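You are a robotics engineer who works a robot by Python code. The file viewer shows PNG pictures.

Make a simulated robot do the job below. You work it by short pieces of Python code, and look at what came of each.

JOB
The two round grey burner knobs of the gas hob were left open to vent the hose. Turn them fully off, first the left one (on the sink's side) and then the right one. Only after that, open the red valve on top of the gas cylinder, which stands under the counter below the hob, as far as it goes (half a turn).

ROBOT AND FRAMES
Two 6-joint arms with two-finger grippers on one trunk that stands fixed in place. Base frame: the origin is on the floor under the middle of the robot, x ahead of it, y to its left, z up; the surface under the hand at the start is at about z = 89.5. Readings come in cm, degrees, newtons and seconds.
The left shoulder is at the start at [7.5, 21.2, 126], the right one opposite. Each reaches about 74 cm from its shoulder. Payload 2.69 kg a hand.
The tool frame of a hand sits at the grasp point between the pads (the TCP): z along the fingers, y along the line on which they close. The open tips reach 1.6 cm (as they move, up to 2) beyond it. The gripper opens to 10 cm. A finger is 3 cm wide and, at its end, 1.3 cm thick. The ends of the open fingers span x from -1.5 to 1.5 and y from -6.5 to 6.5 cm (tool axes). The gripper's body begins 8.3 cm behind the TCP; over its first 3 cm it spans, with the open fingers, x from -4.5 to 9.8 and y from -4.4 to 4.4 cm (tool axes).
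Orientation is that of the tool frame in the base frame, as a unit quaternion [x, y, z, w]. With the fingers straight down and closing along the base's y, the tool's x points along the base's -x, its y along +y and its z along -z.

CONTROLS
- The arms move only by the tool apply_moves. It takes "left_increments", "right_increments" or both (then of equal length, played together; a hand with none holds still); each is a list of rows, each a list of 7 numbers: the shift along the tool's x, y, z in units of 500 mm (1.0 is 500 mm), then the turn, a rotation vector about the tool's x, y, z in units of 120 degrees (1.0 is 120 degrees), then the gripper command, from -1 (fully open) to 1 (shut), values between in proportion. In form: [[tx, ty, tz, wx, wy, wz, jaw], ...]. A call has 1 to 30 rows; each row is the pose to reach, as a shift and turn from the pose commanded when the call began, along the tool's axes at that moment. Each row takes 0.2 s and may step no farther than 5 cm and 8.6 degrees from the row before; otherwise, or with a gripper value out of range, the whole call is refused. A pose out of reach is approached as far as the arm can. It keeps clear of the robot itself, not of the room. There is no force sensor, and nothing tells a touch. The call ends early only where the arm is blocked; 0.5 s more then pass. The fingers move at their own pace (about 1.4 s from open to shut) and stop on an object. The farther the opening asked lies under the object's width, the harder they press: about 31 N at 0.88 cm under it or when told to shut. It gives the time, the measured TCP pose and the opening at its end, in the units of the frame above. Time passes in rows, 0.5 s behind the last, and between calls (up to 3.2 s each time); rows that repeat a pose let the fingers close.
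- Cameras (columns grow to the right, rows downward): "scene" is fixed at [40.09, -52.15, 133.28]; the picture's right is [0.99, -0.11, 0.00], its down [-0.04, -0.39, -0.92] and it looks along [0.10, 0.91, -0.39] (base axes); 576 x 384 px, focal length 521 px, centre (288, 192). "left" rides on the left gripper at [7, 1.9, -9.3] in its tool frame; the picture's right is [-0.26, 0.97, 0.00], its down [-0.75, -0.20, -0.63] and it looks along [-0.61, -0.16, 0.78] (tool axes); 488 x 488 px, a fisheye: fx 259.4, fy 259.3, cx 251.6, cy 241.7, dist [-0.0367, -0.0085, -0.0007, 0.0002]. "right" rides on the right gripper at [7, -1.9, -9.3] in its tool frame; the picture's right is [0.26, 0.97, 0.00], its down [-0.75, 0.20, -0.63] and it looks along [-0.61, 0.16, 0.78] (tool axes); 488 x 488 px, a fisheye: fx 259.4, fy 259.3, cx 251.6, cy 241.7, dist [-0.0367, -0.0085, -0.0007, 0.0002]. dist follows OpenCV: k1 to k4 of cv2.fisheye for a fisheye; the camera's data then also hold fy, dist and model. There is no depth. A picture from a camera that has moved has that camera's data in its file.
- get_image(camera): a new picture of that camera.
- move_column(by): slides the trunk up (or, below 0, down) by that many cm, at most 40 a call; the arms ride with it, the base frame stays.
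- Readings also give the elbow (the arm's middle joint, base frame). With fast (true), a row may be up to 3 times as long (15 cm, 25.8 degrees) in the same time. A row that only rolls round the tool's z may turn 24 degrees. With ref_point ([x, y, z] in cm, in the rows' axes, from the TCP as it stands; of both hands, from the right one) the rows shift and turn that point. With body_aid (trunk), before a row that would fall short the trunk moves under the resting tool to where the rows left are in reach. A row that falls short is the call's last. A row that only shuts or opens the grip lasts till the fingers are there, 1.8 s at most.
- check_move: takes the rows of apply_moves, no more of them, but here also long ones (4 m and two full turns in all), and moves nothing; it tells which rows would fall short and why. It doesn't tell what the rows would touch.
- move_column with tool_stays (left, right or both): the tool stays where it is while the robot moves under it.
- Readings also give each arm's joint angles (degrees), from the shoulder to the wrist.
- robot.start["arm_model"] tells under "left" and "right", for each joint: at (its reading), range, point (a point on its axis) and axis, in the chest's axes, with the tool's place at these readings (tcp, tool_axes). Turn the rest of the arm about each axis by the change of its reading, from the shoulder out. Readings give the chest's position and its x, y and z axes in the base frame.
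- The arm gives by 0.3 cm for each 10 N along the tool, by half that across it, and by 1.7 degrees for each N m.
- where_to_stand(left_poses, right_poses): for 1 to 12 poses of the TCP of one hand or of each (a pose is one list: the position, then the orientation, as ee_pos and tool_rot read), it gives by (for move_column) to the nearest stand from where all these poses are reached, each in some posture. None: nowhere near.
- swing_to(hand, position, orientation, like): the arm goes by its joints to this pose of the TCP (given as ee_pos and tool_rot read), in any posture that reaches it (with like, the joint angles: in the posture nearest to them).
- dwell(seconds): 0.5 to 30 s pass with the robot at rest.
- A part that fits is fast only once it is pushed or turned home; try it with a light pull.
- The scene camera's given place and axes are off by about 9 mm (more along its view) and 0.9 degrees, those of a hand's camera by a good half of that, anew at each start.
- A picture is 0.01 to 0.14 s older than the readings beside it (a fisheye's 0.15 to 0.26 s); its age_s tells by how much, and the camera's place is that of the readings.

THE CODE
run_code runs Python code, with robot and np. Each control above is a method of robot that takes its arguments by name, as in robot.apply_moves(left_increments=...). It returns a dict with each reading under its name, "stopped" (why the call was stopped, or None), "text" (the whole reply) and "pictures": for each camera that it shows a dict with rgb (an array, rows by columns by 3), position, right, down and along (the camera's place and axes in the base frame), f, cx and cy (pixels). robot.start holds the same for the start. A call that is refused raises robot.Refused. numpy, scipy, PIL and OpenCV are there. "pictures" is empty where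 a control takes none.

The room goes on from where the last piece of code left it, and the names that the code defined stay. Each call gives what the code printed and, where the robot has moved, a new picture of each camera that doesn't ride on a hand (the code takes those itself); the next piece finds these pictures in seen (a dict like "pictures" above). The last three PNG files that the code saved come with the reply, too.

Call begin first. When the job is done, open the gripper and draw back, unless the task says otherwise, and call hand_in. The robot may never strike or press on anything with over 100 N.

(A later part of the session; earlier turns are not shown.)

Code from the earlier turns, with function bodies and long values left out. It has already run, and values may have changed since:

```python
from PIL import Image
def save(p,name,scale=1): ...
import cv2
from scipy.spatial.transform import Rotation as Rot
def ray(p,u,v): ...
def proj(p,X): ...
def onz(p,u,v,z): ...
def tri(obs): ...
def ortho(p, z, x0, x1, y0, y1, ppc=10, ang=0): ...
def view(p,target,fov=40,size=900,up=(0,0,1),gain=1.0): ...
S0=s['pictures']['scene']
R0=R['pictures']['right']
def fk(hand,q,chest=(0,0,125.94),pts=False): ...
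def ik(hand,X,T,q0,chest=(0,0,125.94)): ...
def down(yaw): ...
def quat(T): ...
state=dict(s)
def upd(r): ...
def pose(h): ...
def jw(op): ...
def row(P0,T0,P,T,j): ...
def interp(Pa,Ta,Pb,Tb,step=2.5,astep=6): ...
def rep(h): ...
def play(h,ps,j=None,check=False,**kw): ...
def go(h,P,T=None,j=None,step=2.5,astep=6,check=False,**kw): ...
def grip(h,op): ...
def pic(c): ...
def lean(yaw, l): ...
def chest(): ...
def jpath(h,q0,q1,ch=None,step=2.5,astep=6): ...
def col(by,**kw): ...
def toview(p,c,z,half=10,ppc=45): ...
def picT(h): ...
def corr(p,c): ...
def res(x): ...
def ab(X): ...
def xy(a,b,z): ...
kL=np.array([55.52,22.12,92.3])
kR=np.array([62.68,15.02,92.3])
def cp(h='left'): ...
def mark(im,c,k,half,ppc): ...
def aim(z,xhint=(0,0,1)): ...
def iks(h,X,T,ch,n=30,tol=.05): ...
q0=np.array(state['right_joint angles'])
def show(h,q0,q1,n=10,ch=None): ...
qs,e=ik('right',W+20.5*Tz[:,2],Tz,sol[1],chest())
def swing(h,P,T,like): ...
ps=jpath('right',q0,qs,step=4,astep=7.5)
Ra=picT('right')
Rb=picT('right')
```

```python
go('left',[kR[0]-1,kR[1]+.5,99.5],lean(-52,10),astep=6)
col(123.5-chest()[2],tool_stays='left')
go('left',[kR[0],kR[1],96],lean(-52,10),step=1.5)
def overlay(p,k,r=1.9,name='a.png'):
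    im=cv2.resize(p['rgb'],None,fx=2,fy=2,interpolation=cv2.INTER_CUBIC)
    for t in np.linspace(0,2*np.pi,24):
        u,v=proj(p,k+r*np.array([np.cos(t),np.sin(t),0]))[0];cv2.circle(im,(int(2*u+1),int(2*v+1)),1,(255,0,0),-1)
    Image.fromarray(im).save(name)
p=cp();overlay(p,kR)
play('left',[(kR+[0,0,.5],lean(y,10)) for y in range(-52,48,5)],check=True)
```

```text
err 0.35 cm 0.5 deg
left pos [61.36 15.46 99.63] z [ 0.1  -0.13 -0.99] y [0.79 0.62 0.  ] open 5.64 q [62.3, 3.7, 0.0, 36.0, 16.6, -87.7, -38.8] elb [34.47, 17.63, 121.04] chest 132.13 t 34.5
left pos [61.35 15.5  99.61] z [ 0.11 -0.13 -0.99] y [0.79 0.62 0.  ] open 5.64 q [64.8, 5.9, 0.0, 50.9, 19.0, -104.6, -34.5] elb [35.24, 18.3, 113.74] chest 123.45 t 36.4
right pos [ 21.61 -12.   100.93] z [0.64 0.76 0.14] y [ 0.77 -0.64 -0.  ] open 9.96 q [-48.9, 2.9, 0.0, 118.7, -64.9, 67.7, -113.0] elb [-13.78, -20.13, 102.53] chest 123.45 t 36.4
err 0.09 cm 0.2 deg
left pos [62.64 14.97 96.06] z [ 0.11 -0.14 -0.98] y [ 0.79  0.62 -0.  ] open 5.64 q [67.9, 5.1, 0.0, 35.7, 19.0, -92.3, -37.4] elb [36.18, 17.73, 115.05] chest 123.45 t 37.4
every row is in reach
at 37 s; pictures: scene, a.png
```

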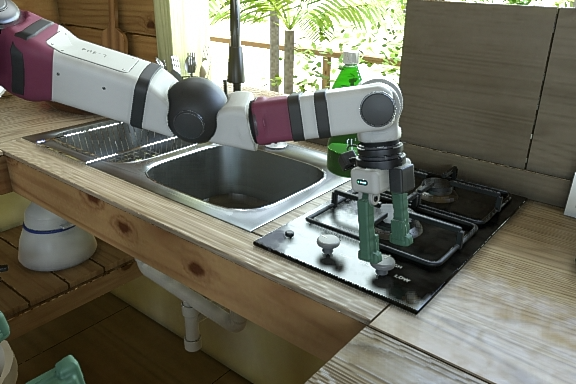

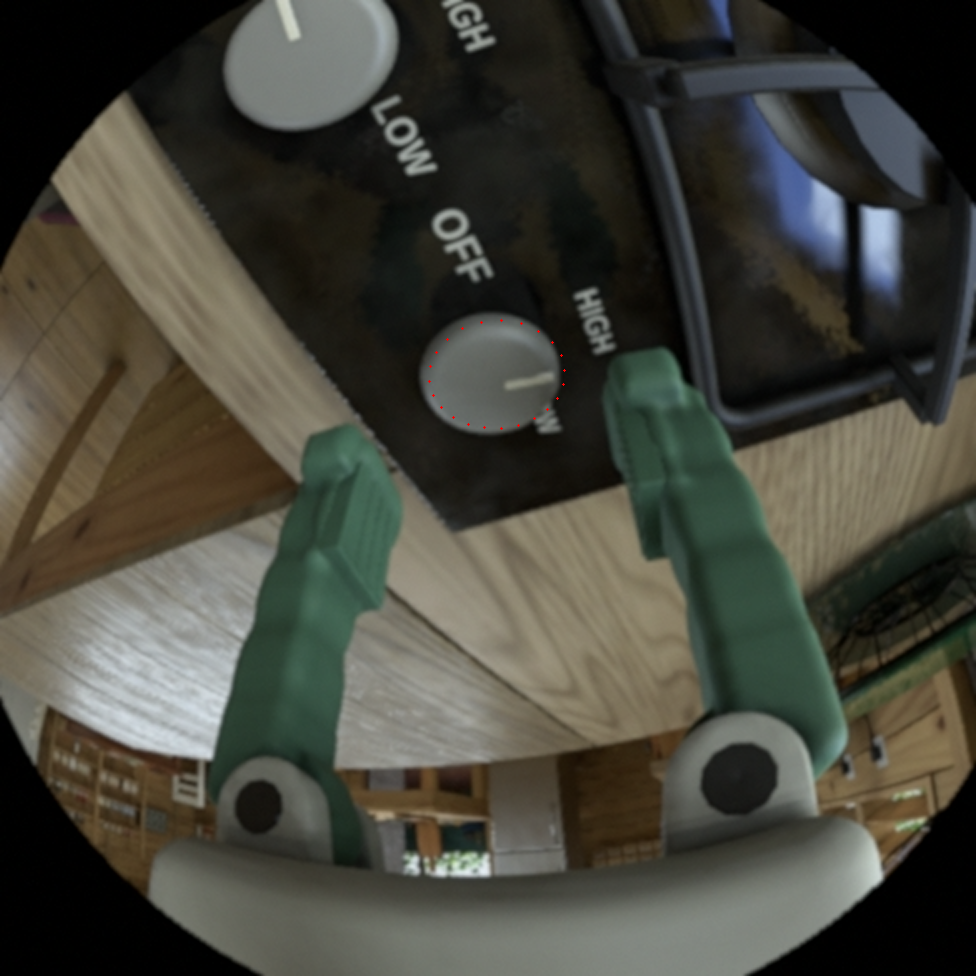

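```python
kR=np.array([62.56,14.96,92.3])
def kpose(y,l=11,dz=0):
    T=lean(y,l);return (kR+[0,0,dz]-0.55*T[:,2],T)
go('left',*kpose(-60,dz=3.5));go('left',*kpose(-60),step=1)
grip('left',2.8)
p0=cp()
play('left',[kpose(y) for y in np.arange(-56,-10,4)])
pa=cp()
Image.fromarray(np.hstack([toview(p0,kR,92.8,6,45),toview(pa,kR,92.8,6,45)])).save('o.png')
```

```text
err 0.03 cm 0.3 deg
left pos [62.52 15.06 96.31] z [ 0.09 -0.17 -0.98] y [0.87 0.5  0.  ] open 5.64 q [68.2, 5.9, 0.0, 35.9, 21.0, -93.5, -46.0] elb [36.14, 17.98, 115.59] chest 123.45 t 38.3
err 0.20 cm 0.3 deg
left pos [62.61 15.14 92.69] z [ 0.09 -0.17 -0.98] y [0.87 0.5  0.  ] open 5.64 q [72.1, 5.2, 0.0, 19.5, 21.6, -81.4, -49.7] elb [36.4, 16.75, 116.63] chest 123.15 t 39.4
err 0.27 cm 0.3 deg
left pos [62.65 15.19 92.66] z [ 0.09 -0.17 -0.98] y [0.87 0.5  0.  ] open 3.36 q [70.8, 5.2, 0.0, 22.5, 21.2, -83.0, -49.2] elb [36.19, 17.11, 116.5] chest 123.19 t 40.8
err 0.25 cm 0.3 deg
left pos [62.65 15.05 92.69] z [ 0.19 -0.04 -0.98] y [0.21 0.98 0.  ] open 3.36 q [61.7, 1.1, 0.0, 41.4, 8.6, -88.7, 3.5] elb [34.27, 16.34, 111.78] chest 123.2 t 43.5
at 44 s; pictures: scene, o.png
```

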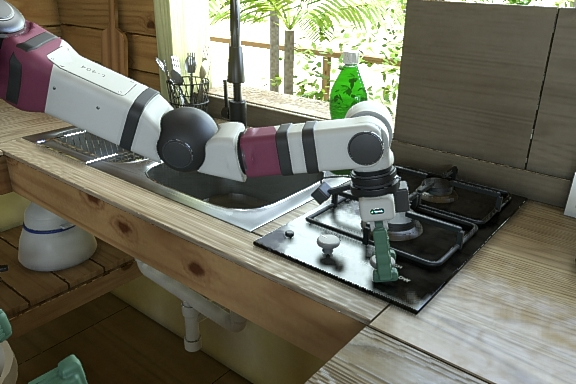

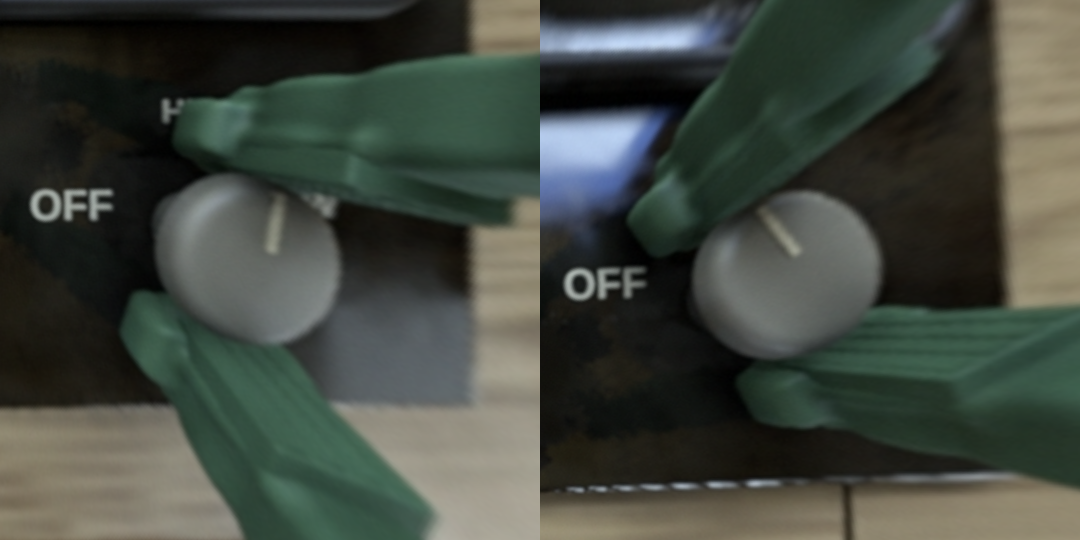

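```python
play('left',[kpose(y) for y in np.arange(-8,33,4)])
pa=cp()
play('left',[kpose(y) for y in (34,36,38)])
pb=cp()
Image.fromarray(np.hstack([toview(pa,kR,92.8,6,45),toview(pb,kR,92.8,6,45)])).save('o.png')
```

```text
err 0.45 cm 1.0 deg
left pos [62.63 15.3  92.7 ] z [ 0.17  0.1  -0.98] y [-0.52  0.86  0.  ] open 3.36 q [66.6, -1.5, 0.0, 30.1, 0.6, -85.2, 49.0] elb [35.04, 14.64, 113.72] chest 123.21 t 46.1
err 0.44 cm 0.9 deg
left pos [62.57 15.22 92.56] z [ 0.15  0.12 -0.98] y [-0.6  0.8  0. ] open 3.41 q [69.0, -1.6, 0.0, 25.0, 0.6, -83.5, 55.4] elb [35.4, 14.15, 114.47] chest 123.14 t 46.9
at 47 s; pictures: scene, o.png
```

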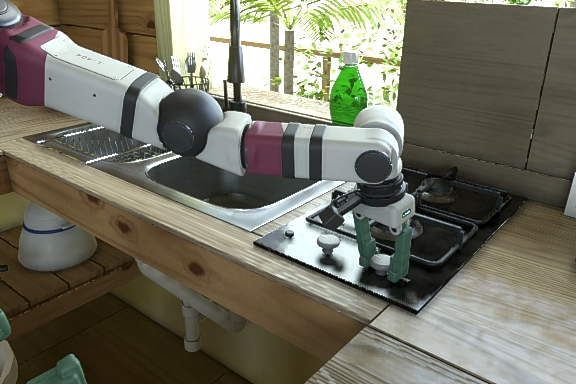

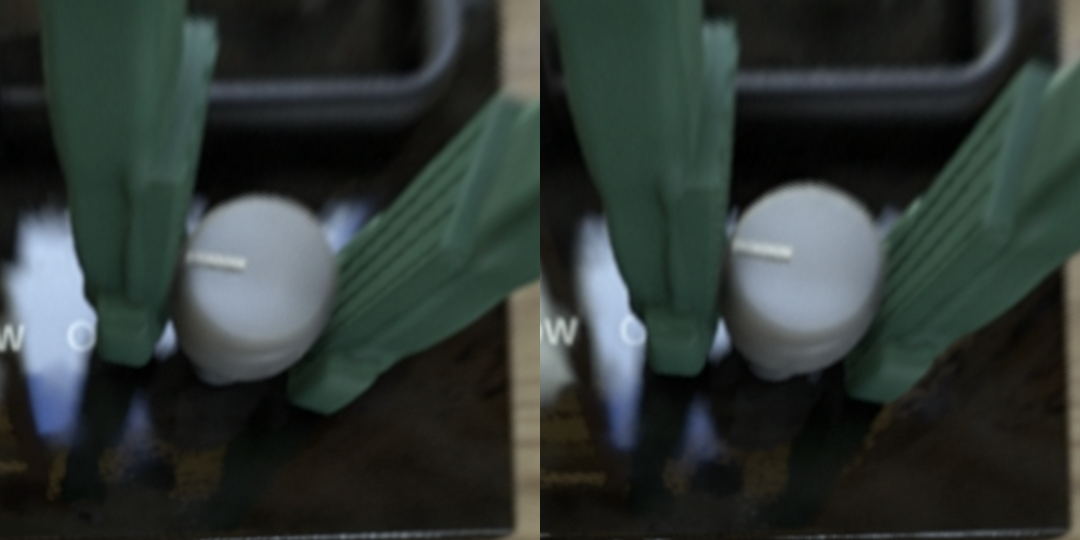

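```python
grip('left',5.6)
go('left',*kpose(38,dz=5.5),step=1.5)
col(131-chest()[2],tool_stays='left')
go('left',[60.5,20.5,100.5],lean(30,10),astep=6)
pa=cp();c=(kL+kR)/2
Image.fromarray(toview(pa,c,92.8,12,45)[300:780]).save('o.png')
Rc=picT('right')
print('valve',tri([(Ra,397/2,549/2),(Rb,444/2,575/2)]))
print('reg',tri([(Ra,373/2,522/2),(Rb,415/2,575/2)]))
print('apron corner',tri([(Ra,466/2,664/2),(Rb,566/2,565/2)]))
print('counter corner',tri([(Ra,567/2,634/2),(Rb,594/2,497/2)]))
for o in ([(Ra,397/2,549/2),(Rb,444/2,575/2)],[(Ra,466/2,664/2),(Rb,566/2,565/2)],[(Ra,567/2,634/2),(Rb,594/2,497/2)]):print(ab(tri(o)[0]))
V=tri([(Ra,397/2,549/2),(Rb,444/2,575/2)])[0]
save(view(Ra,V,30,gain=1.6),'a.png');save(view(Rb,V,30,gain=1.6),'b.png')
```

```text
err 0.07 cm 0.2 deg
left pos [62.5  14.94 92.89] z [ 0.15  0.12 -0.98] y [-0.61  0.79 -0.  ] open 5.58 q [68.9, -1.8, 0.0, 25.6, 0.6, -84.1, 56.3] elb [35.4, 14.15, 114.47] chest 123.14 t 47.9
err 0.21 cm 0.2 deg
left pos [62.57 15.03 98.47] z [ 0.15  0.12 -0.98] y [-0.61  0.79 -0.  ] open 5.58 q [69.8, -0.6, 0.0, 37.1, 1.5, -96.4, 55.6] elb [35.31, 14.7, 115.31] chest 123.22 t 49.2
left pos [62.59 14.99 98.42] z [ 0.15  0.12 -0.98] y [-0.61  0.79 -0.  ] open 5.58 q [72.2, -1.8, 0.0, 16.2, 1.5, -77.7, 56.6] elb [35.6, 13.63, 122.89] chest 129.73 t 50.7
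right pos [ 21.54 -12.08 107.46] z [0.64 0.76 0.14] y [ 0.77 -0.64 -0.  ] open 9.96 q [-48.8, 3.1, 0.0, 119.4, -65.0, 67.3, -112.4] elb [-13.56, -20.41, 108.88] chest 129.73 t 50.7
err 0.07 cm 0.3 deg
left pos [ 60.46  20.47 100.45] z [ 0.15  0.09 -0.98] y [-0.5   0.86  0.  ] open 5.58 q [56.3, 3.7, 0.0, 53.1, 2.6, -99.2, 42.8] elb [33.52, 18.69, 115.81] chest 129.73 t 52.1
valve (array([69.6 , 34.61, 48.14]), [0.12, 0.12])
reg (array([63.87, 36.53, 48.64]), [0.19, 0.19])
apron corner (array([55.21,  3.33, 81.66]), [0.02, 0.02])
counter corner (array([53.45,  2.43, 91.84]), [0.04, 0.04])
[ 73.69 -24.74  48.14]
[ 41.39 -36.68  81.66]
[ 39.52 -36.08  91.84]
at 52 s; pictures: scene, o.png, a.png, b.png
```

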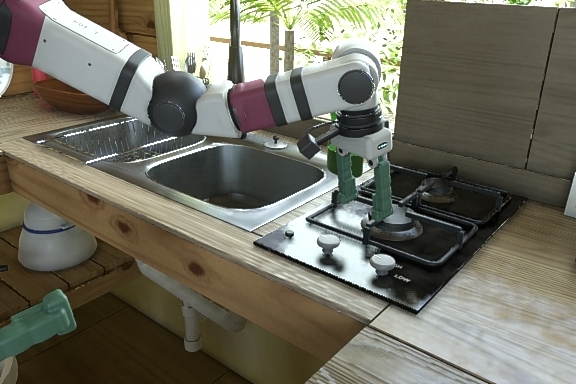

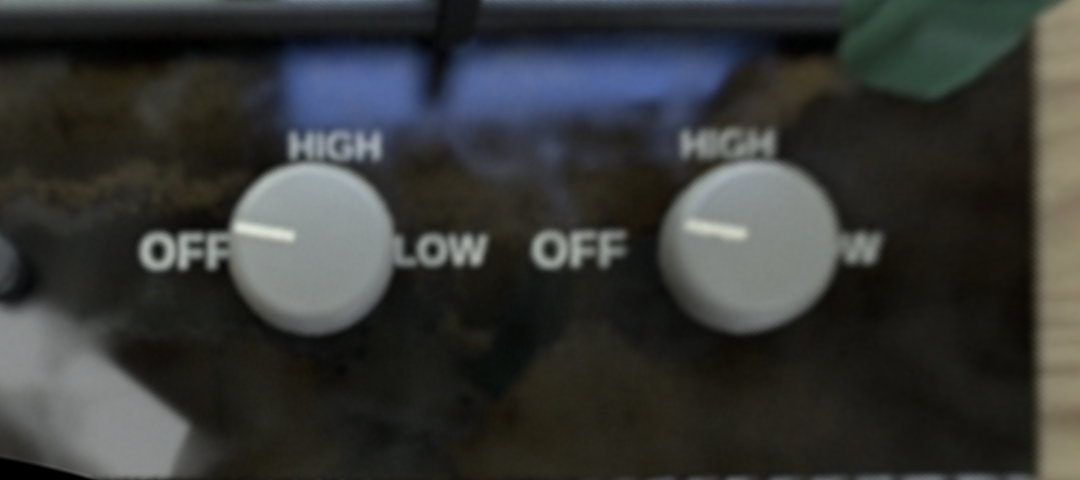

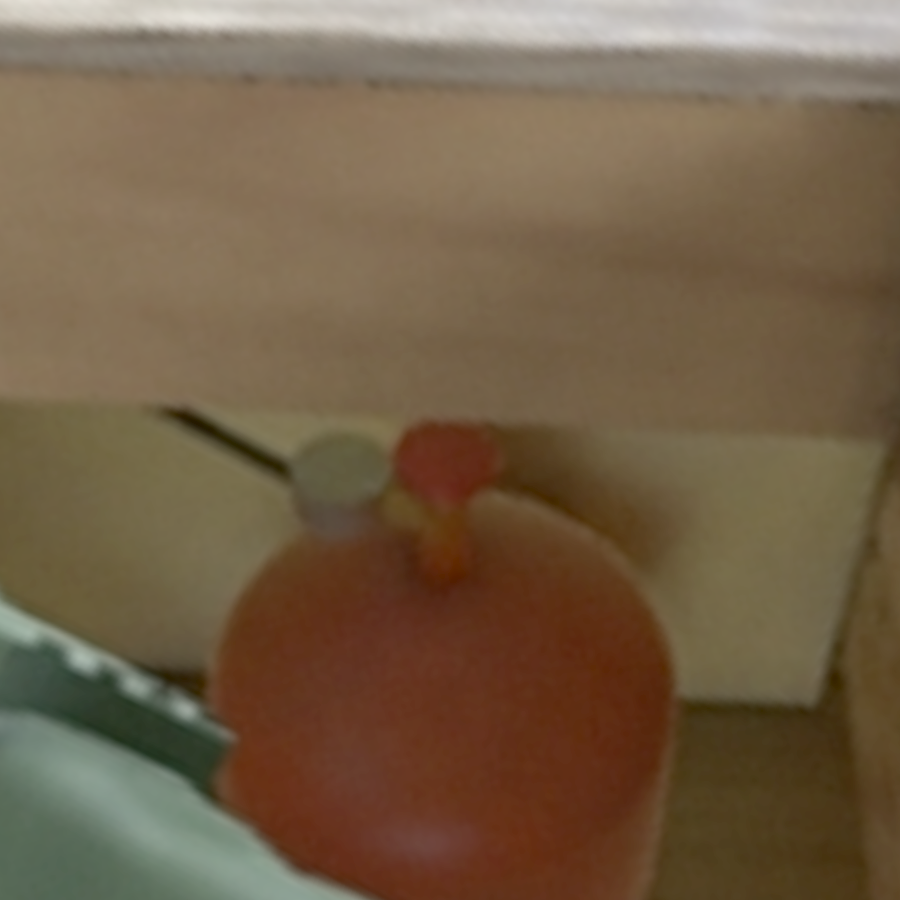

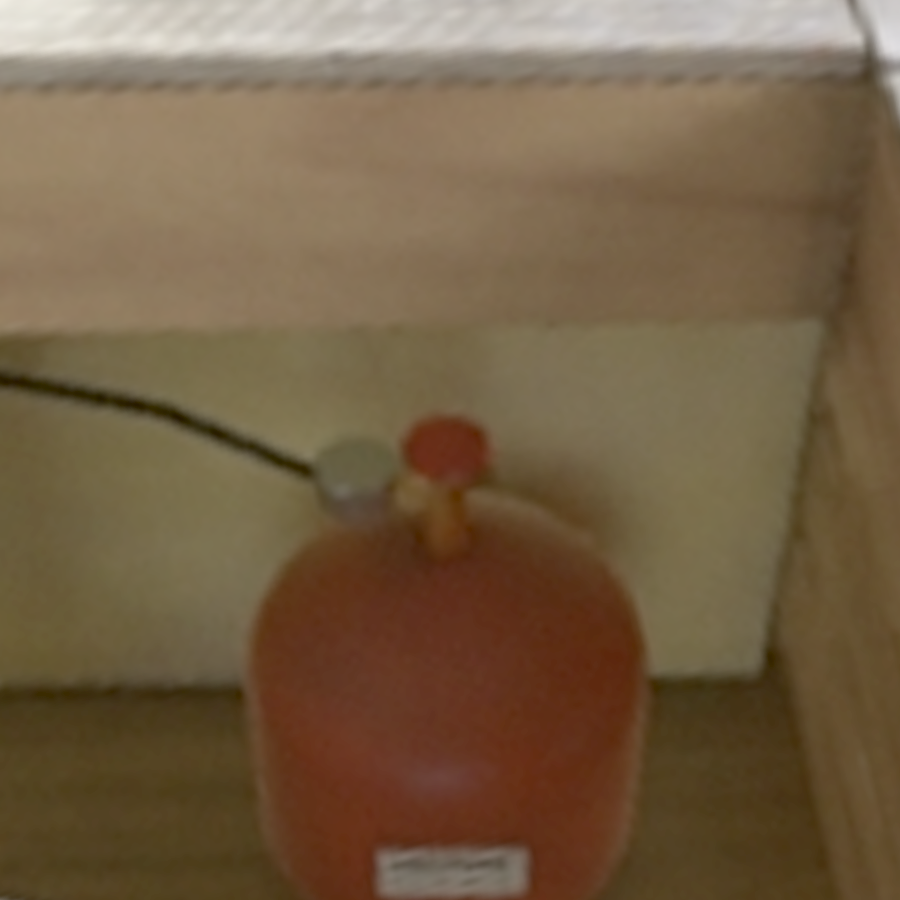

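```python
def top(phi,lam): # camera on top; lam = lean from vertical
    f,l=np.radians([phi,lam]);z=np.array([np.cos(f)*np.sin(l),np.sin(f)*np.sin(l),-np.cos(l)])
    return aim(z,[np.cos(f)*np.cos(l),np.sin(f)*np.cos(l),np.sin(l)])
for cz in(75,68):
  for lam in(45,60,75):
    for q in iks('left',V,top(12,lam),(0,0,cz),20):
        X,T,P=fk('left',q,(0,0,cz),True);print(cz,lam,q.round(),'elb',P[3].round(),ab(P[3]).round(),'wr',ab(P[5]).round())
# bin rim rays
for z in(50,60,70):
    print(z,'scene',onz(S0,10,345,z),onz(S0,18,375,z),'Ra',onz(Ra,35,80,z),onz(Ra,27,120,z),'Rb',onz(Rb,2,297,z),onz(Rb,24,330,z))
print('base of bin',onz(R0,372,10,0),onz(R0,352,3,0))
print('robot base',onz(R0,228,15,15),onz(R0,310,33,15))
```

```text
75 45 [  49.   18.    0.   53.    6.  -58. -163.] elb [32. 26. 60.] [41. -4. 60.] wr [ 62. -17.  63.]
75 45 [  49.   32.    0.   45. -157.   53.    5.] elb [31. 33. 62.] [45.  1. 62.] wr [ 62. -17.  63.]
75 60 [  39.   15.    0.   60.   -5.  -41. -156.] elb [29. 26. 56.] [39. -2. 56.] wr [ 59. -15.  58.]
75 60 [  40.   30.    0.   56. -162.   39.   11.] elb [28. 33. 58.] [43.  4. 58.] wr [ 59. -15.  58.]
75 75 [  35.   14.    0.   51.  -35.  -16. -128.] elb [27. 26. 54.] [37. -0. 54.] wr [ 57. -14.  53.]
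68 45 [  52.   21.    0.   62.    8.  -70. -163.] elb [33. 27. 54.] [42. -4. 54.] wr [ 62. -17.  63.]
68 45 [  53.   35.    0.   53. -156.   65.    7.] elb [32. 34. 58.] [46.  1. 58.] wr [ 62. -17.  63.]
68 60 [  42.   18.    0.   71.   -0.  -55. -159.] elb [30. 27. 50.] [40. -2. 50.] wr [ 59. -15.  58.]
68 60 [  43.   34.    0.   66. -160.   52.   13.] elb [29. 35. 53.] [45.  4. 53.] wr [ 59. -15.  58.]
68 75 [  36.   16.    0.   70.  -14.  -34. -149.] elb [27. 27. 47.] [38. -0. 47.] wr [ 57. -14.  53.]
50 scene [-16.03  55.58  50.  ] [-10.37  44.8   50.  ] Ra [-22.02  60.68  50.  ] [-6.82 43.66 50.  ] Rb [-17.23  58.49  50.  ] [-7.83 40.59 50.  ]
60 scene [-9.29 42.65 60.  ] [-4.31 33.16 60.  ] Ra [-12.92  48.46  60.  ] [-0.36 34.38 60.  ] Rb [-12.49  46.67  60.  ] [-4.53 31.51 60.  ]
70 scene [-2.55 29.71 70.  ] [ 1.75 21.52 70.  ] Ra [-3.83 36.23 70.  ] [ 6.1 25.1 70. ] Rb [-7.74 34.84 70.  ] [-1.22 22.44 70.  ]
base of bin [-15.96  48.66   0.  ] [-13.87  37.02   0.  ]
robot base [ 20.89 -17.86  15.  ] [19.54 19.06 15.  ]
at 52 s; pictures: none, as the robot has not moved
```

```python
def spheres(h,q,ch,op=6):
    X,T,P=fk(h,q,ch,True);S=[]
    for t in np.linspace(0,1,6):S.append(('upper',P[1]+(P[3]-P[1])*t,6.5))
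    for t in np.linspace(0,1,6)[1:]:S.append(('fore',P[3]+(P[5]-P[3])*t,6.5))
    sg=1 if h=='left' else -1
    for nm,o,r_ in(('body',[0,0,-15],5),('body',[0,0,-10],5.5),('cam',[7.8,1.9*sg,-10],3.2),('fing',[0,op/2+.8,0],2),('fing',[0,-op/2-.8,0],2),('fing',[0,3.5,-5],2),('fing',[0,-3.5,-5],2)):
        S.append((nm,X+T@np.array(o),r_))
    return S
BOX={'counter':([43,-200,78],[120,200,90]),'hob':([52,-43,84],[100,-12,94.5]),'side':([-100,-200,0],[120,-37.9,89.5]),'sink':([50,-10,68],[100,60,90]),'base':None}
def dbox(p,lo,hi):
    d=np.maximum(np.maximum(np.array(lo)-p,p-np.array(hi)),0);return np.linalg.norm(d)
def clear(h,q,ch,op=6):
    best=(99,)
    for nm,c,r_ in spheres(h,q,ch,op):
        for k,bx in BOX.items():
            d=(dbox(ab(c),*bx) if bx else dbox(c,[-25,-22,0],[23,22,25]))-r_
            if d<best[0]:best=(round(d,1),nm,k)
        d=np.hypot(max(np.hypot(c[0]+20,c[1]-42)-20,0),max(c[2]-62,0))-r_
        if d<best[0]:best=(round(d,1),nm,'bin')
    return best
def showc(h,qs_,n=6,ch=None):
    ch=chest() if ch is None else ch
    for q0,q1 in zip(qs_,qs_[1:]):
        q0=np.array(q0,float);q1=np.array(q1,float)
        for i in range(n+1):
            q=q0+(q1-q0)*i/n;X,T,P=fk(h,q,ch,True)
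            print(q.round(),'tcp',X.round(),'wr',P[5].round(),'elb',P[3].round(),clear(h,q,ch))
        print()
qa=np.array(state['left_joint angles'])
T1=lean(0,45);qb,e=ik('left',np.array([52,20,103.]),T1,qa,chest());print(qb,e)
T2=top(-20,50);qc,e=ik('left',np.array([19,23,92.])+20.5*T2[:,2],T2,[-10,5,0,80,30,-40,-150],chest());print(qc,e)
for q in iks('left',np.array([19,23,92.])+20.5*T2[:,2],T2,chest()):print(q)
```

```text
[ 18.58 -11.33   0.   114.82 -13.28 -87.03  -0.15] 4.029234718740487e-15
[ -23.52    3.23    0.     80.95 -113.39   24.32  -78.24] 1.9616905887765324e-14
[ -23.52    3.23    0.     80.95 -113.39   24.32  -78.24]
[-24.52 -11.08   0.   101.92  28.51 -38.64 129.04]
at 52 s; pictures: none, as the robot has not moved
```

```python
T1=lean(0,50);qb,e=ik('left',np.array([52,21,103.]),T1,qa,chest());print(qb,e)
T2=lean(-15,70);qm,e=ik('left',np.array([17,26,104.])+20.5*T2[:,2],T2,qb,chest());print(qm,e)
T3=lean(-15,45);qc,e=ik('left',np.array([19,25,90.])+20.5*T3[:,2],T3,qm,chest());print(qc,e)
showc('left',[qa,qb,qm,qc])
```

```text
[ 14.96 -10.55   0.   116.63 -11.7  -80.43  -1.03] 8.407197603070978e-10
[-32.34  -9.56   0.   136.25  35.43 -46.33 -42.69] 5.001614852964577e-14
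[-22.15  -6.46   0.    94.03  23.92 -33.55 -40.89] 3.036678971873174e-13
[ 56.   4.   0.  53.   3. -99.  43.] tcp [ 60.  21. 101.] wr [ 57.  19. 121.] elb [ 33.  18. 116.] (np.float64(4.0), 'fing', 'hob')
[ 49.   1.   0.  64.   0. -96.  35.] tcp [60. 19. 99.] wr [ 55.  18. 119.] elb [ 31.  18. 113.] (np.float64(2.7), 'fing', 'hob')
[ 43.  -1.   0.  74.  -2. -93.  28.] tcp [60. 18. 99.] wr [ 52.  18. 118.] elb [ 29.  18. 110.] (np.float64(2.1), 'fing', 'hob')
[ 36.  -3.   0.  85.  -5. -90.  21.] tcp [58. 18. 99.] wr [ 48.  18. 117.] elb [ 26.  17. 108.] (np.float64(2.2), 'fing', 'hob')
[ 29.  -6.   0.  95.  -7. -87.  14.] tcp [ 57.  18. 100.] wr [ 45.  19. 116.] elb [ 23.  17. 106.] (np.float64(3.1), 'fing', 'hob')
[ 22.  -8.   0. 106.  -9. -84.   6.] tcp [ 55.  19. 101.] wr [ 41.  20. 116.] elb [ 20.  16. 104.] (np.float64(4.5), 'fing', 'hob')
[ 15. -11.   0. 117. -12. -80.  -1.] tcp [ 52.  21. 103.] wr [ 36.  21. 116.] elb [ 17.  15. 103.] (np.float64(6.5), 'fing', 'hob')

[ 15. -11.   0. 117. -12. -80.  -1.] tcp [ 52.  21. 103.] wr [ 36.  21. 116.] elb [ 17.  15. 103.] (np.float64(6.5), 'fing', 'hob')
[  7. -10.   0. 120.  -4. -75.  -8.] tcp [ 50.  21. 100.] wr [ 34.  22. 113.] elb [ 13.  16. 102.] (np.float64(3.8), 'fing', 'hob')
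[ -1. -10.   0. 123.   4. -69. -15.] tcp [47. 20. 98.] wr [ 31.  24. 110.] elb [  9.  16. 101.] (np.float64(2.0), 'fing', 'hob')
[ -9. -10.   0. 126.  12. -63. -22.] tcp [45. 20. 97.] wr [ 28.  25. 108.] elb [  6.  16. 101.] (np.float64(2.0), 'fing', 'hob')
[-17. -10.   0. 130.  20. -58. -29.] tcp [42. 20. 97.] wr [ 24.  25. 106.] elb [  2.  16. 102.] (np.float64(2.5), 'cam', 'counter')
[-24. -10.   0. 133.  28. -52. -36.] tcp [39. 20. 97.] wr [ 21.  26. 105.] elb [ -2.  16. 103.] (np.float64(3.3), 'cam', 'counter')
[-32. -10.   0. 136.  35. -46. -43.] tcp [36. 21. 97.] wr [ 17.  26. 104.] elb [ -5.  16. 104.] (np.float64(4.8), 'cam', 'counter')

[-32. -10.   0. 136.  35. -46. -43.] tcp [36. 21. 97.] wr [ 17.  26. 104.] elb [ -5.  16. 104.] (np.float64(4.8), 'cam', 'counter')
[-31.  -9.   0. 129.  34. -44. -42.] tcp [36. 21. 93.] wr [ 18.  26. 101.] elb [ -5.  16. 104.] (np.float64(1.1), 'fing', 'counter')
[-29.  -9.   0. 122.  32. -42. -42.] tcp [36. 21. 89.] wr [18. 26. 99.] elb [ -4.  16. 103.] (np.float64(-2.0), 'fing', 'counter')
[-27.  -8.   0. 115.  30. -40. -42.] tcp [35. 21. 86.] wr [19. 26. 97.] elb [ -3.  17. 103.] (np.float64(-2.0), 'fing', 'counter')
[-26.  -7.   0. 108.  28. -38. -41.] tcp [35. 21. 82.] wr [19. 25. 94.] elb [ -3.  17. 103.] (np.float64(-1.9), 'fing', 'counter')
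[-24.  -7.   0. 101.  26. -36. -41.] tcp [34. 21. 79.] wr [19. 25. 92.] elb [ -2.  17. 102.] (np.float64(-1.3), 'fing', 'counter')
[-22.  -6.   0.  94.  24. -34. -41.] tcp [33. 21. 76.] wr [19. 25. 90.] elb [ -1.  18. 102.] (np.float64(0.8), 'fing', 'counter')
at 52 s; pictures: none, as the robot has not moved
```

```python
col(4)
qa=np.array(state['left_joint angles'])
T1=lean(-15,45);qb,e=ik('left',np.array([51,19,107.]),T1,qa,chest());print(qb,e)
T2=lean(-48,70);qm,e=ik('left',np.array([17,28,109.])+20.5*T2[:,2],T2,qb,chest());print(qm,e)
T3=lean(-45,50);qc,e=ik('left',np.array([17,27,93.])+20.5*T3[:,2],T3,qm,chest());print(qc,e)
showc('left',[qa,qb,qm,qc])
ps=jpath('left',qa,qb,step=4,astep=8)+jpath('left',qb,qm,step=4,astep=8)+jpath('left',qm,qc,step=4,astep=8);print(len(ps))
play('left',ps,check=True)
```

```text
left pos [ 60.52  20.4  104.46] z [ 0.15  0.09 -0.98] y [-0.5   0.86  0.  ] open 5.58 q [56.4, 3.5, 0.0, 52.8, 2.6, -99.0, 42.9] elb [33.24, 18.75, 119.99] chest 133.85 t 53.2
right pos [ 21.74 -12.23 111.38] z [0.64 0.76 0.14] y [ 0.77 -0.64 -0.  ] open 9.96 q [-48.8, 3.1, 0.0, 119.2, -65.0, 67.3, -112.5] elb [-13.7, -20.12, 112.41] chest 133.85 t 53.2
[ 16.75  -5.07   0.   120.02   3.18 -91.62  -9.04] 4.4468586883387136e-14
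[-33.58   4.43   0.   140.94  62.8  -64.67 -56.66] 1.5303318462409e-10
[-24.84  -0.09   0.    97.15  52.99 -51.03 -78.38] 2.8043188960339734e-13
[ 56.   4.   0.  53.   3. -99.  43.] tcp [ 60.  20. 105.] wr [ 57.  19. 125.] elb [ 33.  18. 120.] (np.float64(8.1), 'fing', 'hob')
[ 50.   2.   0.  64.   3. -98.  34.] tcp [ 60.  19. 104.] wr [ 55.  19. 124.] elb [ 31.  19. 117.] (np.float64(7.0), 'fing', 'hob')
[ 43.   1.   0.  75.   3. -97.  26.] tcp [ 59.  18. 103.] wr [ 52.  19. 123.] elb [ 29.  19. 115.] (np.float64(6.5), 'fing', 'hob')
[ 37.  -1.   0.  86.   3. -95.  17.] tcp [ 58.  18. 104.] wr [ 49.  20. 122.] elb [ 27.  19. 112.] (np.float64(6.6), 'fing', 'hob')
[ 30.  -2.   0.  98.   3. -94.   8.] tcp [ 56.  18. 104.] wr [ 45.  21. 122.] elb [ 24.  19. 110.] (np.float64(7.3), 'fing', 'hob')
[ 23.  -4.   0. 109.   3. -93.  -0.] tcp [ 54.  18. 105.] wr [ 41.  22. 121.] elb [ 21.  18. 108.] (np.float64(8.6), 'fing', 'hob')
[ 17.  -5.   0. 120.   3. -92.  -9.] tcp [ 51.  19. 107.] wr [ 37.  23. 121.] elb [ 18.  18. 107.] (np.float64(10.5), 'fing', 'hob')

[ 17.  -5.   0. 120.   3. -92.  -9.] tcp [ 51.  19. 107.] wr [ 37.  23. 121.] elb [ 18.  18. 107.] (np.float64(10.5), 'fing', 'hob')
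[  8.  -3.   0. 124.  13. -87. -17.] tcp [ 48.  18. 104.] wr [ 34.  24. 118.] elb [ 14.  19. 106.] (np.float64(7.7), 'fing', 'hob')
[ -0.  -2.   0. 127.  23. -83. -25.] tcp [ 45.  17. 102.] wr [ 32.  26. 115.] elb [ 10.  20. 105.] (np.float64(6.6), 'fing', 'hob')
[ -8.  -0.   0. 130.  33. -78. -33.] tcp [ 41.  16. 101.] wr [ 28.  27. 113.] elb [  5.  21. 105.] (np.float64(7.2), 'cam', 'counter')
[-17.   1.   0. 134.  43. -74. -41.] tcp [ 37.  16. 100.] wr [ 25.  28. 111.] elb [  1.  22. 106.] (np.float64(6.5), 'cam', 'counter')
[-25.   3.   0. 137.  53. -69. -49.] tcp [ 34.  15. 101.] wr [ 21.  28. 110.] elb [ -3.  22. 107.] (np.float64(7.4), 'cam', 'counter')
[-34.   4.   0. 141.  63. -65. -57.] tcp [ 30.  14. 102.] wr [ 17.  28. 109.] elb [ -7.  22. 109.] (np.float64(9.4), 'cam', 'counter')

[-34.   4.   0. 141.  63. -65. -57.] tcp [ 30.  14. 102.] wr [ 17.  28. 109.] elb [ -7.  22. 109.] (np.float64(9.4), 'cam', 'counter')
[-32.   4.   0. 134.  61. -62. -60.] tcp [31. 14. 98.] wr [ 18.  28. 106.] elb [ -7.  22. 108.] (np.float64(7.0), 'cam', 'counter')
[-31.   3.   0. 126.  60. -60. -64.] tcp [31. 15. 94.] wr [ 18.  28. 103.] elb [ -6.  22. 108.] (np.float64(5.6), 'cam', 'counter')
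[-29.   2.   0. 119.  58. -58. -68.] tcp [31. 16. 91.] wr [ 18.  28. 101.] elb [ -5.  22. 107.] (np.float64(4.5), 'fing', 'counter')
[-28.   1.   0. 112.  56. -56. -71.] tcp [30. 16. 87.] wr [18. 28. 98.] elb [ -4.  21. 107.] (np.float64(4.6), 'fing', 'counter')
[-26.   1.   0. 104.  55. -53. -75.] tcp [29. 16. 83.] wr [18. 27. 95.] elb [ -4.  21. 107.] (np.float64(5.2), 'fing', 'counter')
[-25.  -0.   0.  97.  53. -51. -78.] tcp [28. 16. 80.] wr [17. 27. 93.] elb [ -3.  21. 107.] (np.float64(5.8), 'fore', 'counter')

23
every row is in reach
at 53 s; pictures: scene
```

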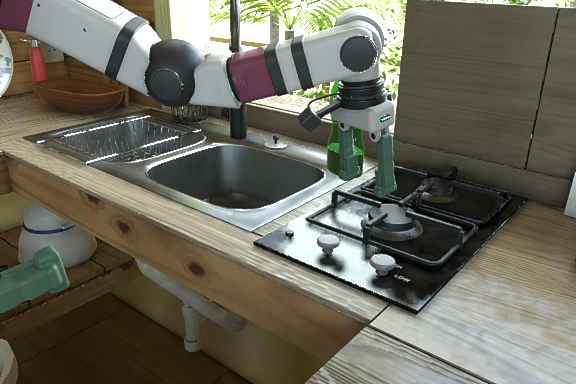

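```python
ps=jpath('left',qa,qb)+jpath('left',qb,qm)
r=play('left',ps);print(qm)
if not r['stopped'] and np.abs(np.array(state['left_joint angles'])-qm).max()<5:
    play('left',jpath('left',qm,qc));print(qc)
La=cp();save(La,'a.png',2);save(pic('right'),'r.png',2)
```

```text
err 0.59 cm 0.3 deg
left pos [ 29.74  14.07 102.41] z [ 0.63 -0.7  -0.35] y [0.75 0.67 0.  ] open 5.58 q [-33.8, 6.4, 0.0, 141.9, 63.3, -64.0, -55.3] elb [-7.47, 23.48, 108.6] chest 133.76 t 58.6
[-33.58   4.43   0.   140.94  62.8  -64.67 -56.66]
err 0.19 cm 0.2 deg
left pos [27.95 16.   79.7 ] z [ 0.54 -0.54 -0.64] y [ 0.71  0.71 -0.  ] open 5.58 q [-25.0, 0.5, 0.0, 97.1, 53.6, -51.1, -78.5] elb [-2.73, 21.02, 106.73] chest 133.76 t 61.3
[-24.84  -0.09   0.    97.15  52.99 -51.03 -78.38]
at 61 s; pictures: scene, a.png, r.png
```

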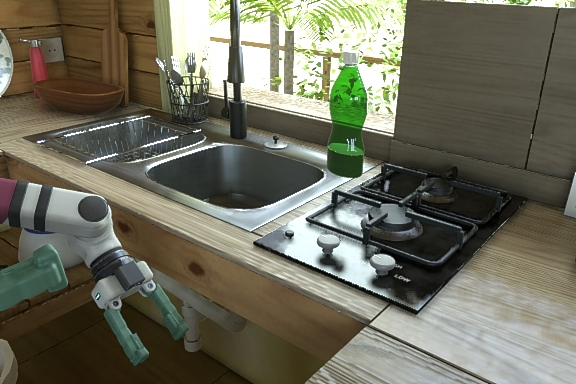

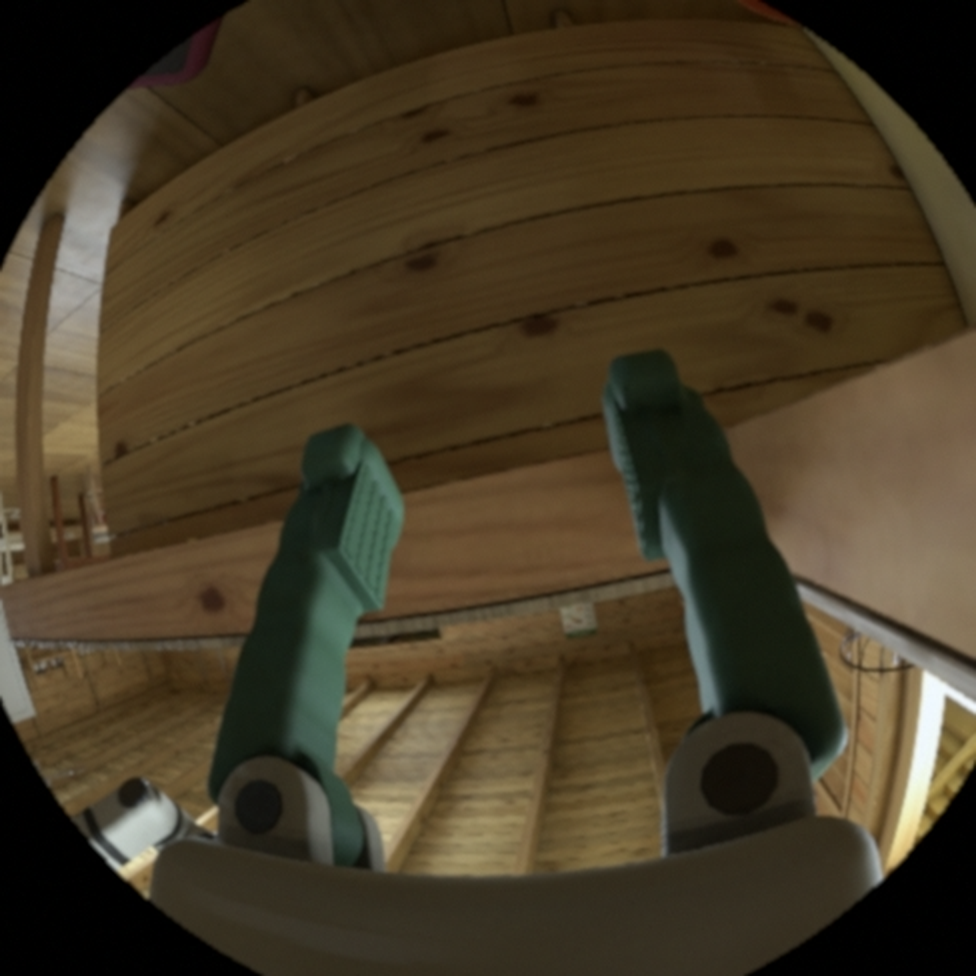

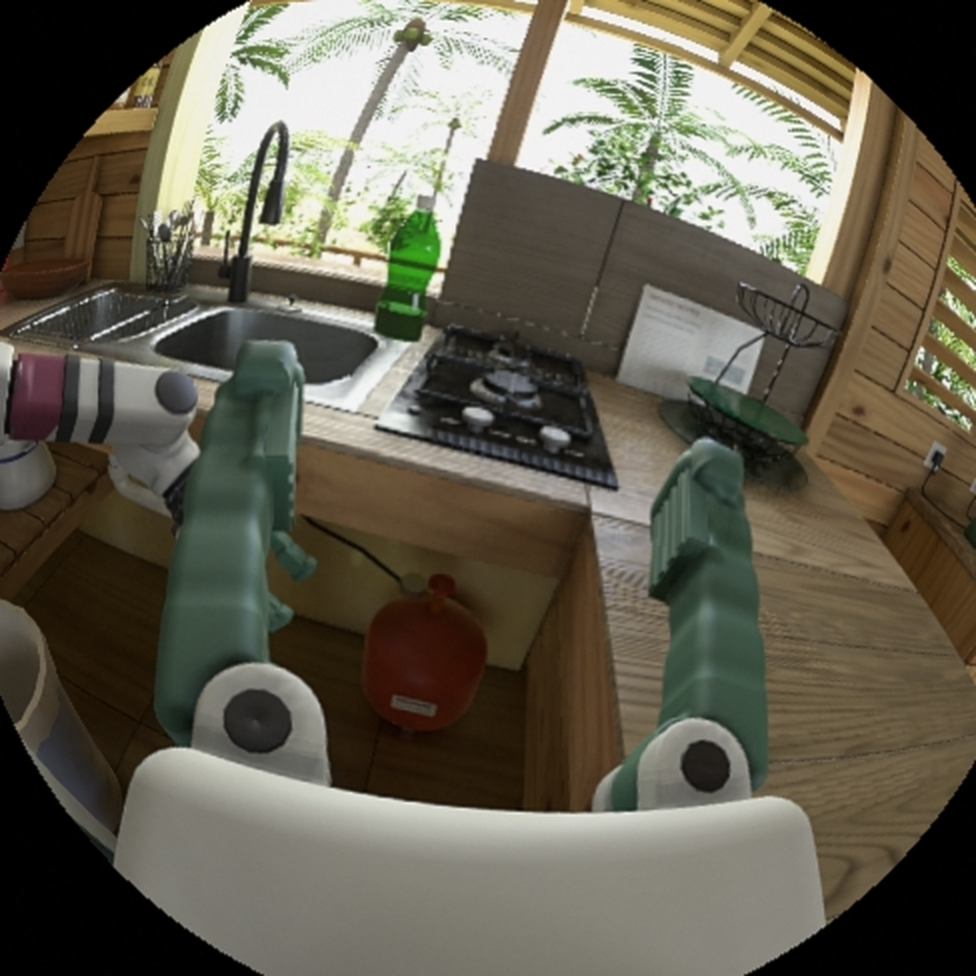

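```python
print(clear('right',np.array(state['right_joint angles']),np.array([0,0,108.]),10))
col(-25)
Rd=picT('right');save(Rd,'r.png',2)
qa=np.array(state['left_joint angles'])
T1=lean(10,45);qb,e=ik('left',np.array([22,25,66.])+20.5*T1[:,2],T1,qa,chest());print(qb,e)
showc('left',[qa,qb])
```

```text
(np.float64(5.8), 'fore', 'side')
left pos [27.82 16.13 54.67] z [ 0.54 -0.54 -0.64] y [ 0.71  0.71 -0.  ] open 5.58 q [-24.8, 0.5, 0.0, 96.6, 53.9, -50.9, -78.9] elb [-3.05, 20.86, 81.87] chest 109.11 t 64.9
right pos [ 21.62 -12.11  86.52] z [0.64 0.76 0.14] y [ 0.77 -0.64 -0.  ] open 9.96 q [-48.8, 2.9, 0.0, 118.9, -64.9, 67.5, -112.8] elb [-13.39, -20.09, 88.32] chest 109.11 t 64.9
[-12.21   1.92   0.    57.07 -77.28  -3.28  83.67] 3.506330524224987e-11
[-25.   0.   0.  97.  54. -51. -79.] tcp [28. 16. 55.] wr [17. 27. 68.] elb [-3. 21. 82.] (np.float64(8.9), 'fore', 'counter')
[-23.   1.   0.  90.  32. -43. -52.] tcp [27. 23. 51.] wr [17. 29. 68.] elb [-2. 21. 82.] (np.float64(8.3), 'fore', 'counter')
[-21.   1.   0.  83.  10. -35. -25.] tcp [28. 29. 50.] wr [18. 29. 68.] elb [-1. 21. 81.] (np.float64(7.6), 'fore', 'counter')
[-19.   1.   0.  77. -12. -27.   2.] tcp [30. 33. 51.] wr [19. 29. 68.] elb [ 0. 22. 81.] (np.float64(7.0), 'fore', 'counter')
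[-16.   1.   0.  70. -34. -19.  29.] tcp [32. 34. 52.] wr [20. 28. 68.] elb [ 1. 22. 81.] (np.float64(6.9), 'fore', 'counter')
[-14.   2.   0.  64. -55. -11.  57.] tcp [35. 32. 53.] wr [21. 27. 67.] elb [ 2. 22. 81.] (np.float64(6.9), 'body', 'sink')
[-12.   2.   0.  57. -77.  -3.  84.] tcp [36. 28. 52.] wr [22. 25. 66.] elb [ 3. 22. 80.] (np.float64(8.7), 'body', 'sink')
at 65 s; pictures: scene, r.png
```

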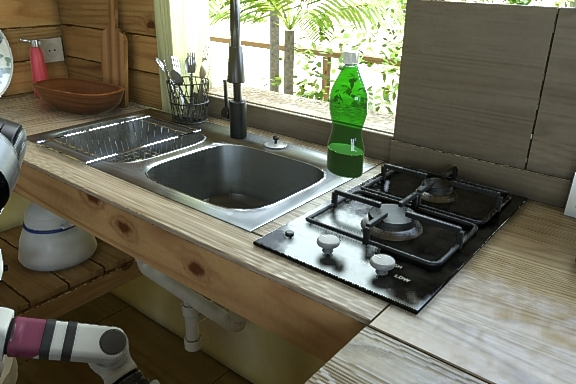

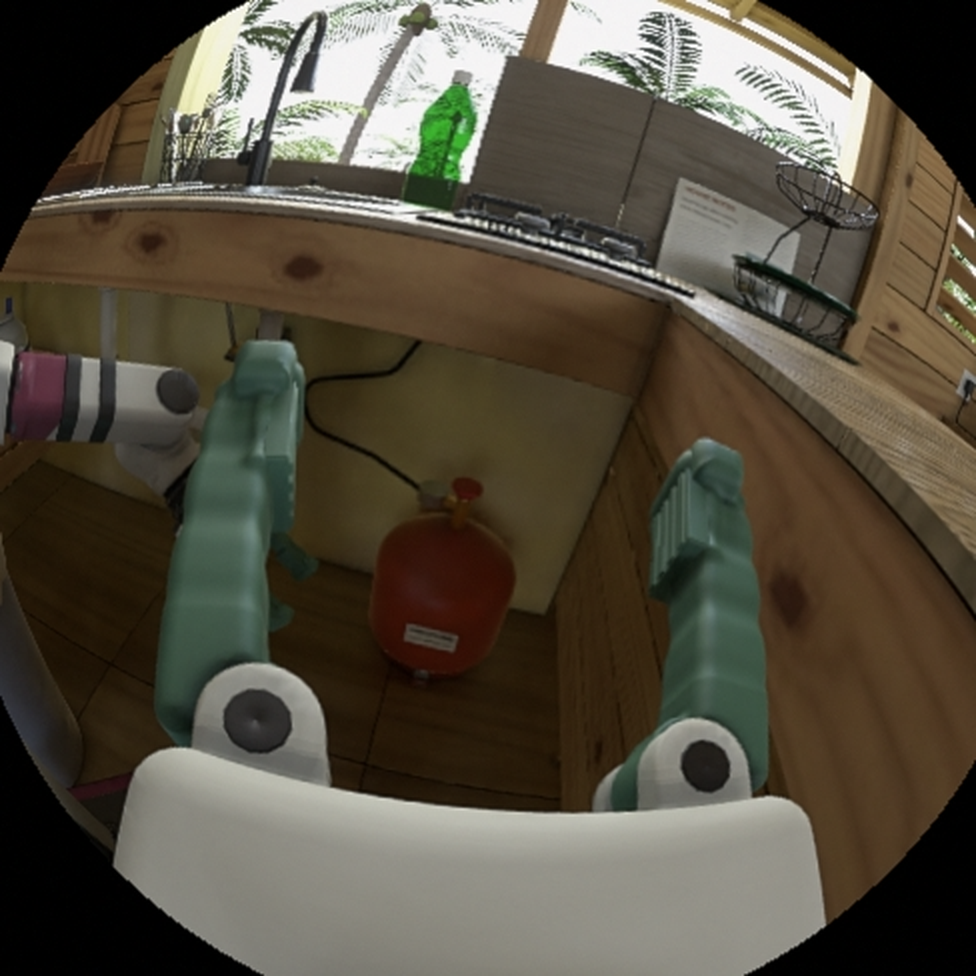

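```python
for nm,o in(('valve',[(Rb,444,573),(Rd,467,487),(Ra,399,549)]),('reg',[(Rb,415,574),(Rd,432,489),(Ra,374,521)]),('apr',[(Rb,566,565),(Rd,636,398),(Ra,466,664)]),('label',[(Rb,416,699),(Rd,431,638)]),('wall',[(Rb,521,664),(Rd,545,614),(Ra,386,682)]),('knot',[(Ra,331,268),(Rd,303,266)])):
    X,e=tri([(p,u/2-.25,v/2-.25) for p,u,v in o]);print(nm,X,ab(X),e)
    if nm=='valve':V=X
def sim(h,q,legs,n=4):
    for (Pa,Ta,ca),(Pb,Tb,cb) in zip(legs,legs[1:]):
        rv=Rot.from_matrix(Ta.T@Tb).as_rotvec()
        for i in range(1,n+1):
            t=i/n;ch=np.array([0,0,ca+(cb-ca)*t]);q,e=ik(h,Pa+(np.array(Pb)-Pa)*t,Ta@Rot.from_rotvec(rv*t).as_matrix(),q,ch)
            X,T,P=fk(h,q,ch,True);print(ch[2].round(),q.round(),round(e,1),'tcp',X.round(),'wr',P[5].round(),'elb',P[3].round(),clear(h,q,ch))
        print()
    return q
A=np.array
sim('left',qa,[(*pose('left'),109.),(A([37,20,52.]),lean(-25,30),109.),(A([37,20,52.]),lean(-25,30),97.),(A([46,26,52.]),lean(10,45),97.),(A([46,26,52.]),lean(10,45),80.),(A([56,30,54.]),lean(15,50),80.)]);
```

```text
valve [73.98 39.2  42.59] [ 80.03 -24.59  42.59] [0.61, 0.25, 0.41]
reg [68.65 42.64 41.28] [ 78.69 -18.39  41.28] [0.82, 0.36, 0.54]
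apr [58.98  5.32 78.09] [ 45.47 -37.94  78.09] [0.47, 0.22, 0.34]
label [65.73 30.49 12.58] [ 68.04 -24.92  12.58] [0.01, 0.01]
wall [101.91  28.65   4.5 ] [ 92.32 -51.8    4.5 ] [0.86, 0.54, 0.67]
knot [33.34 29.89 83.27] [44.71 -2.44 83.27] [0.08, 0.08]
109.0 [-21.  -2.   0.  95.  43. -50. -68.] 0.0 tcp [30. 17. 54.] wr [19. 27. 69.] elb [-1. 20. 81.] (np.float64(7.8), 'fore', 'counter')
109.0 [-17.  -3.   0.  92.  32. -49. -57.] 0.0 tcp [32. 18. 53.] wr [22. 26. 69.] elb [ 1. 19. 81.] (np.float64(6.4), 'fore', 'counter')
109.0 [-12.  -5.   0.  87.  21. -49. -46.] 0.0 tcp [35. 19. 53.] wr [25. 25. 69.] elb [ 4. 19. 80.] (np.float64(5.1), 'fore', 'counter')
109.0 [ -7.  -5.   0.  81.  12. -49. -35.] 0.0 tcp [37. 20. 52.] wr [28. 24. 70.] elb [ 6. 19. 80.] (np.float64(3.8), 'fore', 'counter')

106.0 [ -9.  -6.   0.  90.  10. -56. -34.] 0.0 tcp [37. 20. 52.] wr [28. 24. 70.] elb [ 5. 18. 77.] (np.float64(3.8), 'fore', 'counter')
103.0 [-10.  -7.   0.  99.   9. -63. -33.] 0.0 tcp [37. 20. 52.] wr [28. 24. 70.] elb [ 5. 18. 74.] (np.float64(3.8), 'fore', 'counter')
100.0 [-11.  -9.   0. 106.   8. -70. -33.] 0.0 tcp [37. 20. 52.] wr [28. 24. 70.] elb [ 4. 17. 72.] (np.float64(3.8), 'fore', 'counter')
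97.0 [-11. -10.   0. 113.   6. -77. -32.] 0.0 tcp [37. 20. 52.] wr [28. 24. 70.] elb [ 5. 16. 69.] (np.float64(3.8), 'fore', 'counter')

97.0 [-10.  -9.   0. 110.   4. -69. -23.] 0.0 tcp [39. 21. 52.] wr [28. 24. 69.] elb [ 5. 17. 69.] (np.float64(4.1), 'fore', 'counter')
97.0 [ -8.  -8.   0. 106.  -1. -61. -14.] 0.0 tcp [41. 23. 52.] wr [29. 24. 68.] elb [ 6. 17. 68.] (np.float64(4.6), 'fore', 'counter')
97.0 [ -6.  -8.   0. 100.  -7. -53.  -2.] 0.0 tcp [44. 25. 52.] wr [30. 24. 67.] elb [ 7. 17. 68.] (np.float64(5.1), 'fore', 'counter')
97.0 [ -3.  -7.   0.  93. -16. -46.  12.] 0.0 tcp [46. 26. 52.] wr [32. 23. 66.] elb [ 8. 18. 68.] (np.float64(4.5), 'body', 'sink')

93.0 [ -3.  -8.   0. 103. -15. -56.   9.] 0.0 tcp [46. 26. 52.] wr [32. 23. 66.] elb [ 8. 17. 64.] (np.float64(4.5), 'body', 'sink')
88.0 [ -1.  -9.   0. 112. -14. -66.   6.] 0.0 tcp [46. 26. 52.] wr [32. 23. 66.] elb [ 9. 17. 60.] (np.float64(4.5), 'body', 'sink')
84.0 [  3.  -9.   0. 120. -15. -77.   5.] 0.0 tcp [46. 26. 52.] wr [32. 23. 66.] elb [11. 17. 56.] (np.float64(4.5), 'body', 'sink')
80.0 [  8.  -8.   0. 126. -15. -88.   4.] 0.0 tcp [46. 26. 52.] wr [32. 23. 66.] elb [13. 17. 52.] (np.float64(4.5), 'body', 'sink')

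80.0 [ 11.  -4.   0. 122. -13. -86.   9.] 0.0 tcp [48. 27. 53.] wr [34. 24. 67.] elb [15. 19. 52.] (np.float64(2.5), 'fore', 'sink')
80.0 [ 14.  -0.   0. 117. -12. -84.  13.] 0.0 tcp [51. 28. 53.] wr [36. 25. 67.] elb [17. 21. 53.] (np.float64(0.5), 'fore', 'sink')
80.0 [ 18.   3.   0. 111. -11. -82.  17.] 0.0 tcp [54. 29. 54.] wr [39. 25. 67.] elb [19. 22. 53.] (np.float64(-1.6), 'fore', 'sink')
80.0 [ 21.   6.   0. 105. -10. -78.  20.] 0.0 tcp [56. 30. 54.] wr [41. 26. 67.] elb [20. 23. 54.] (np.float64(-3.5), 'fore', 'sink')
at 65 s; pictures: none, as the robot has not moved
```

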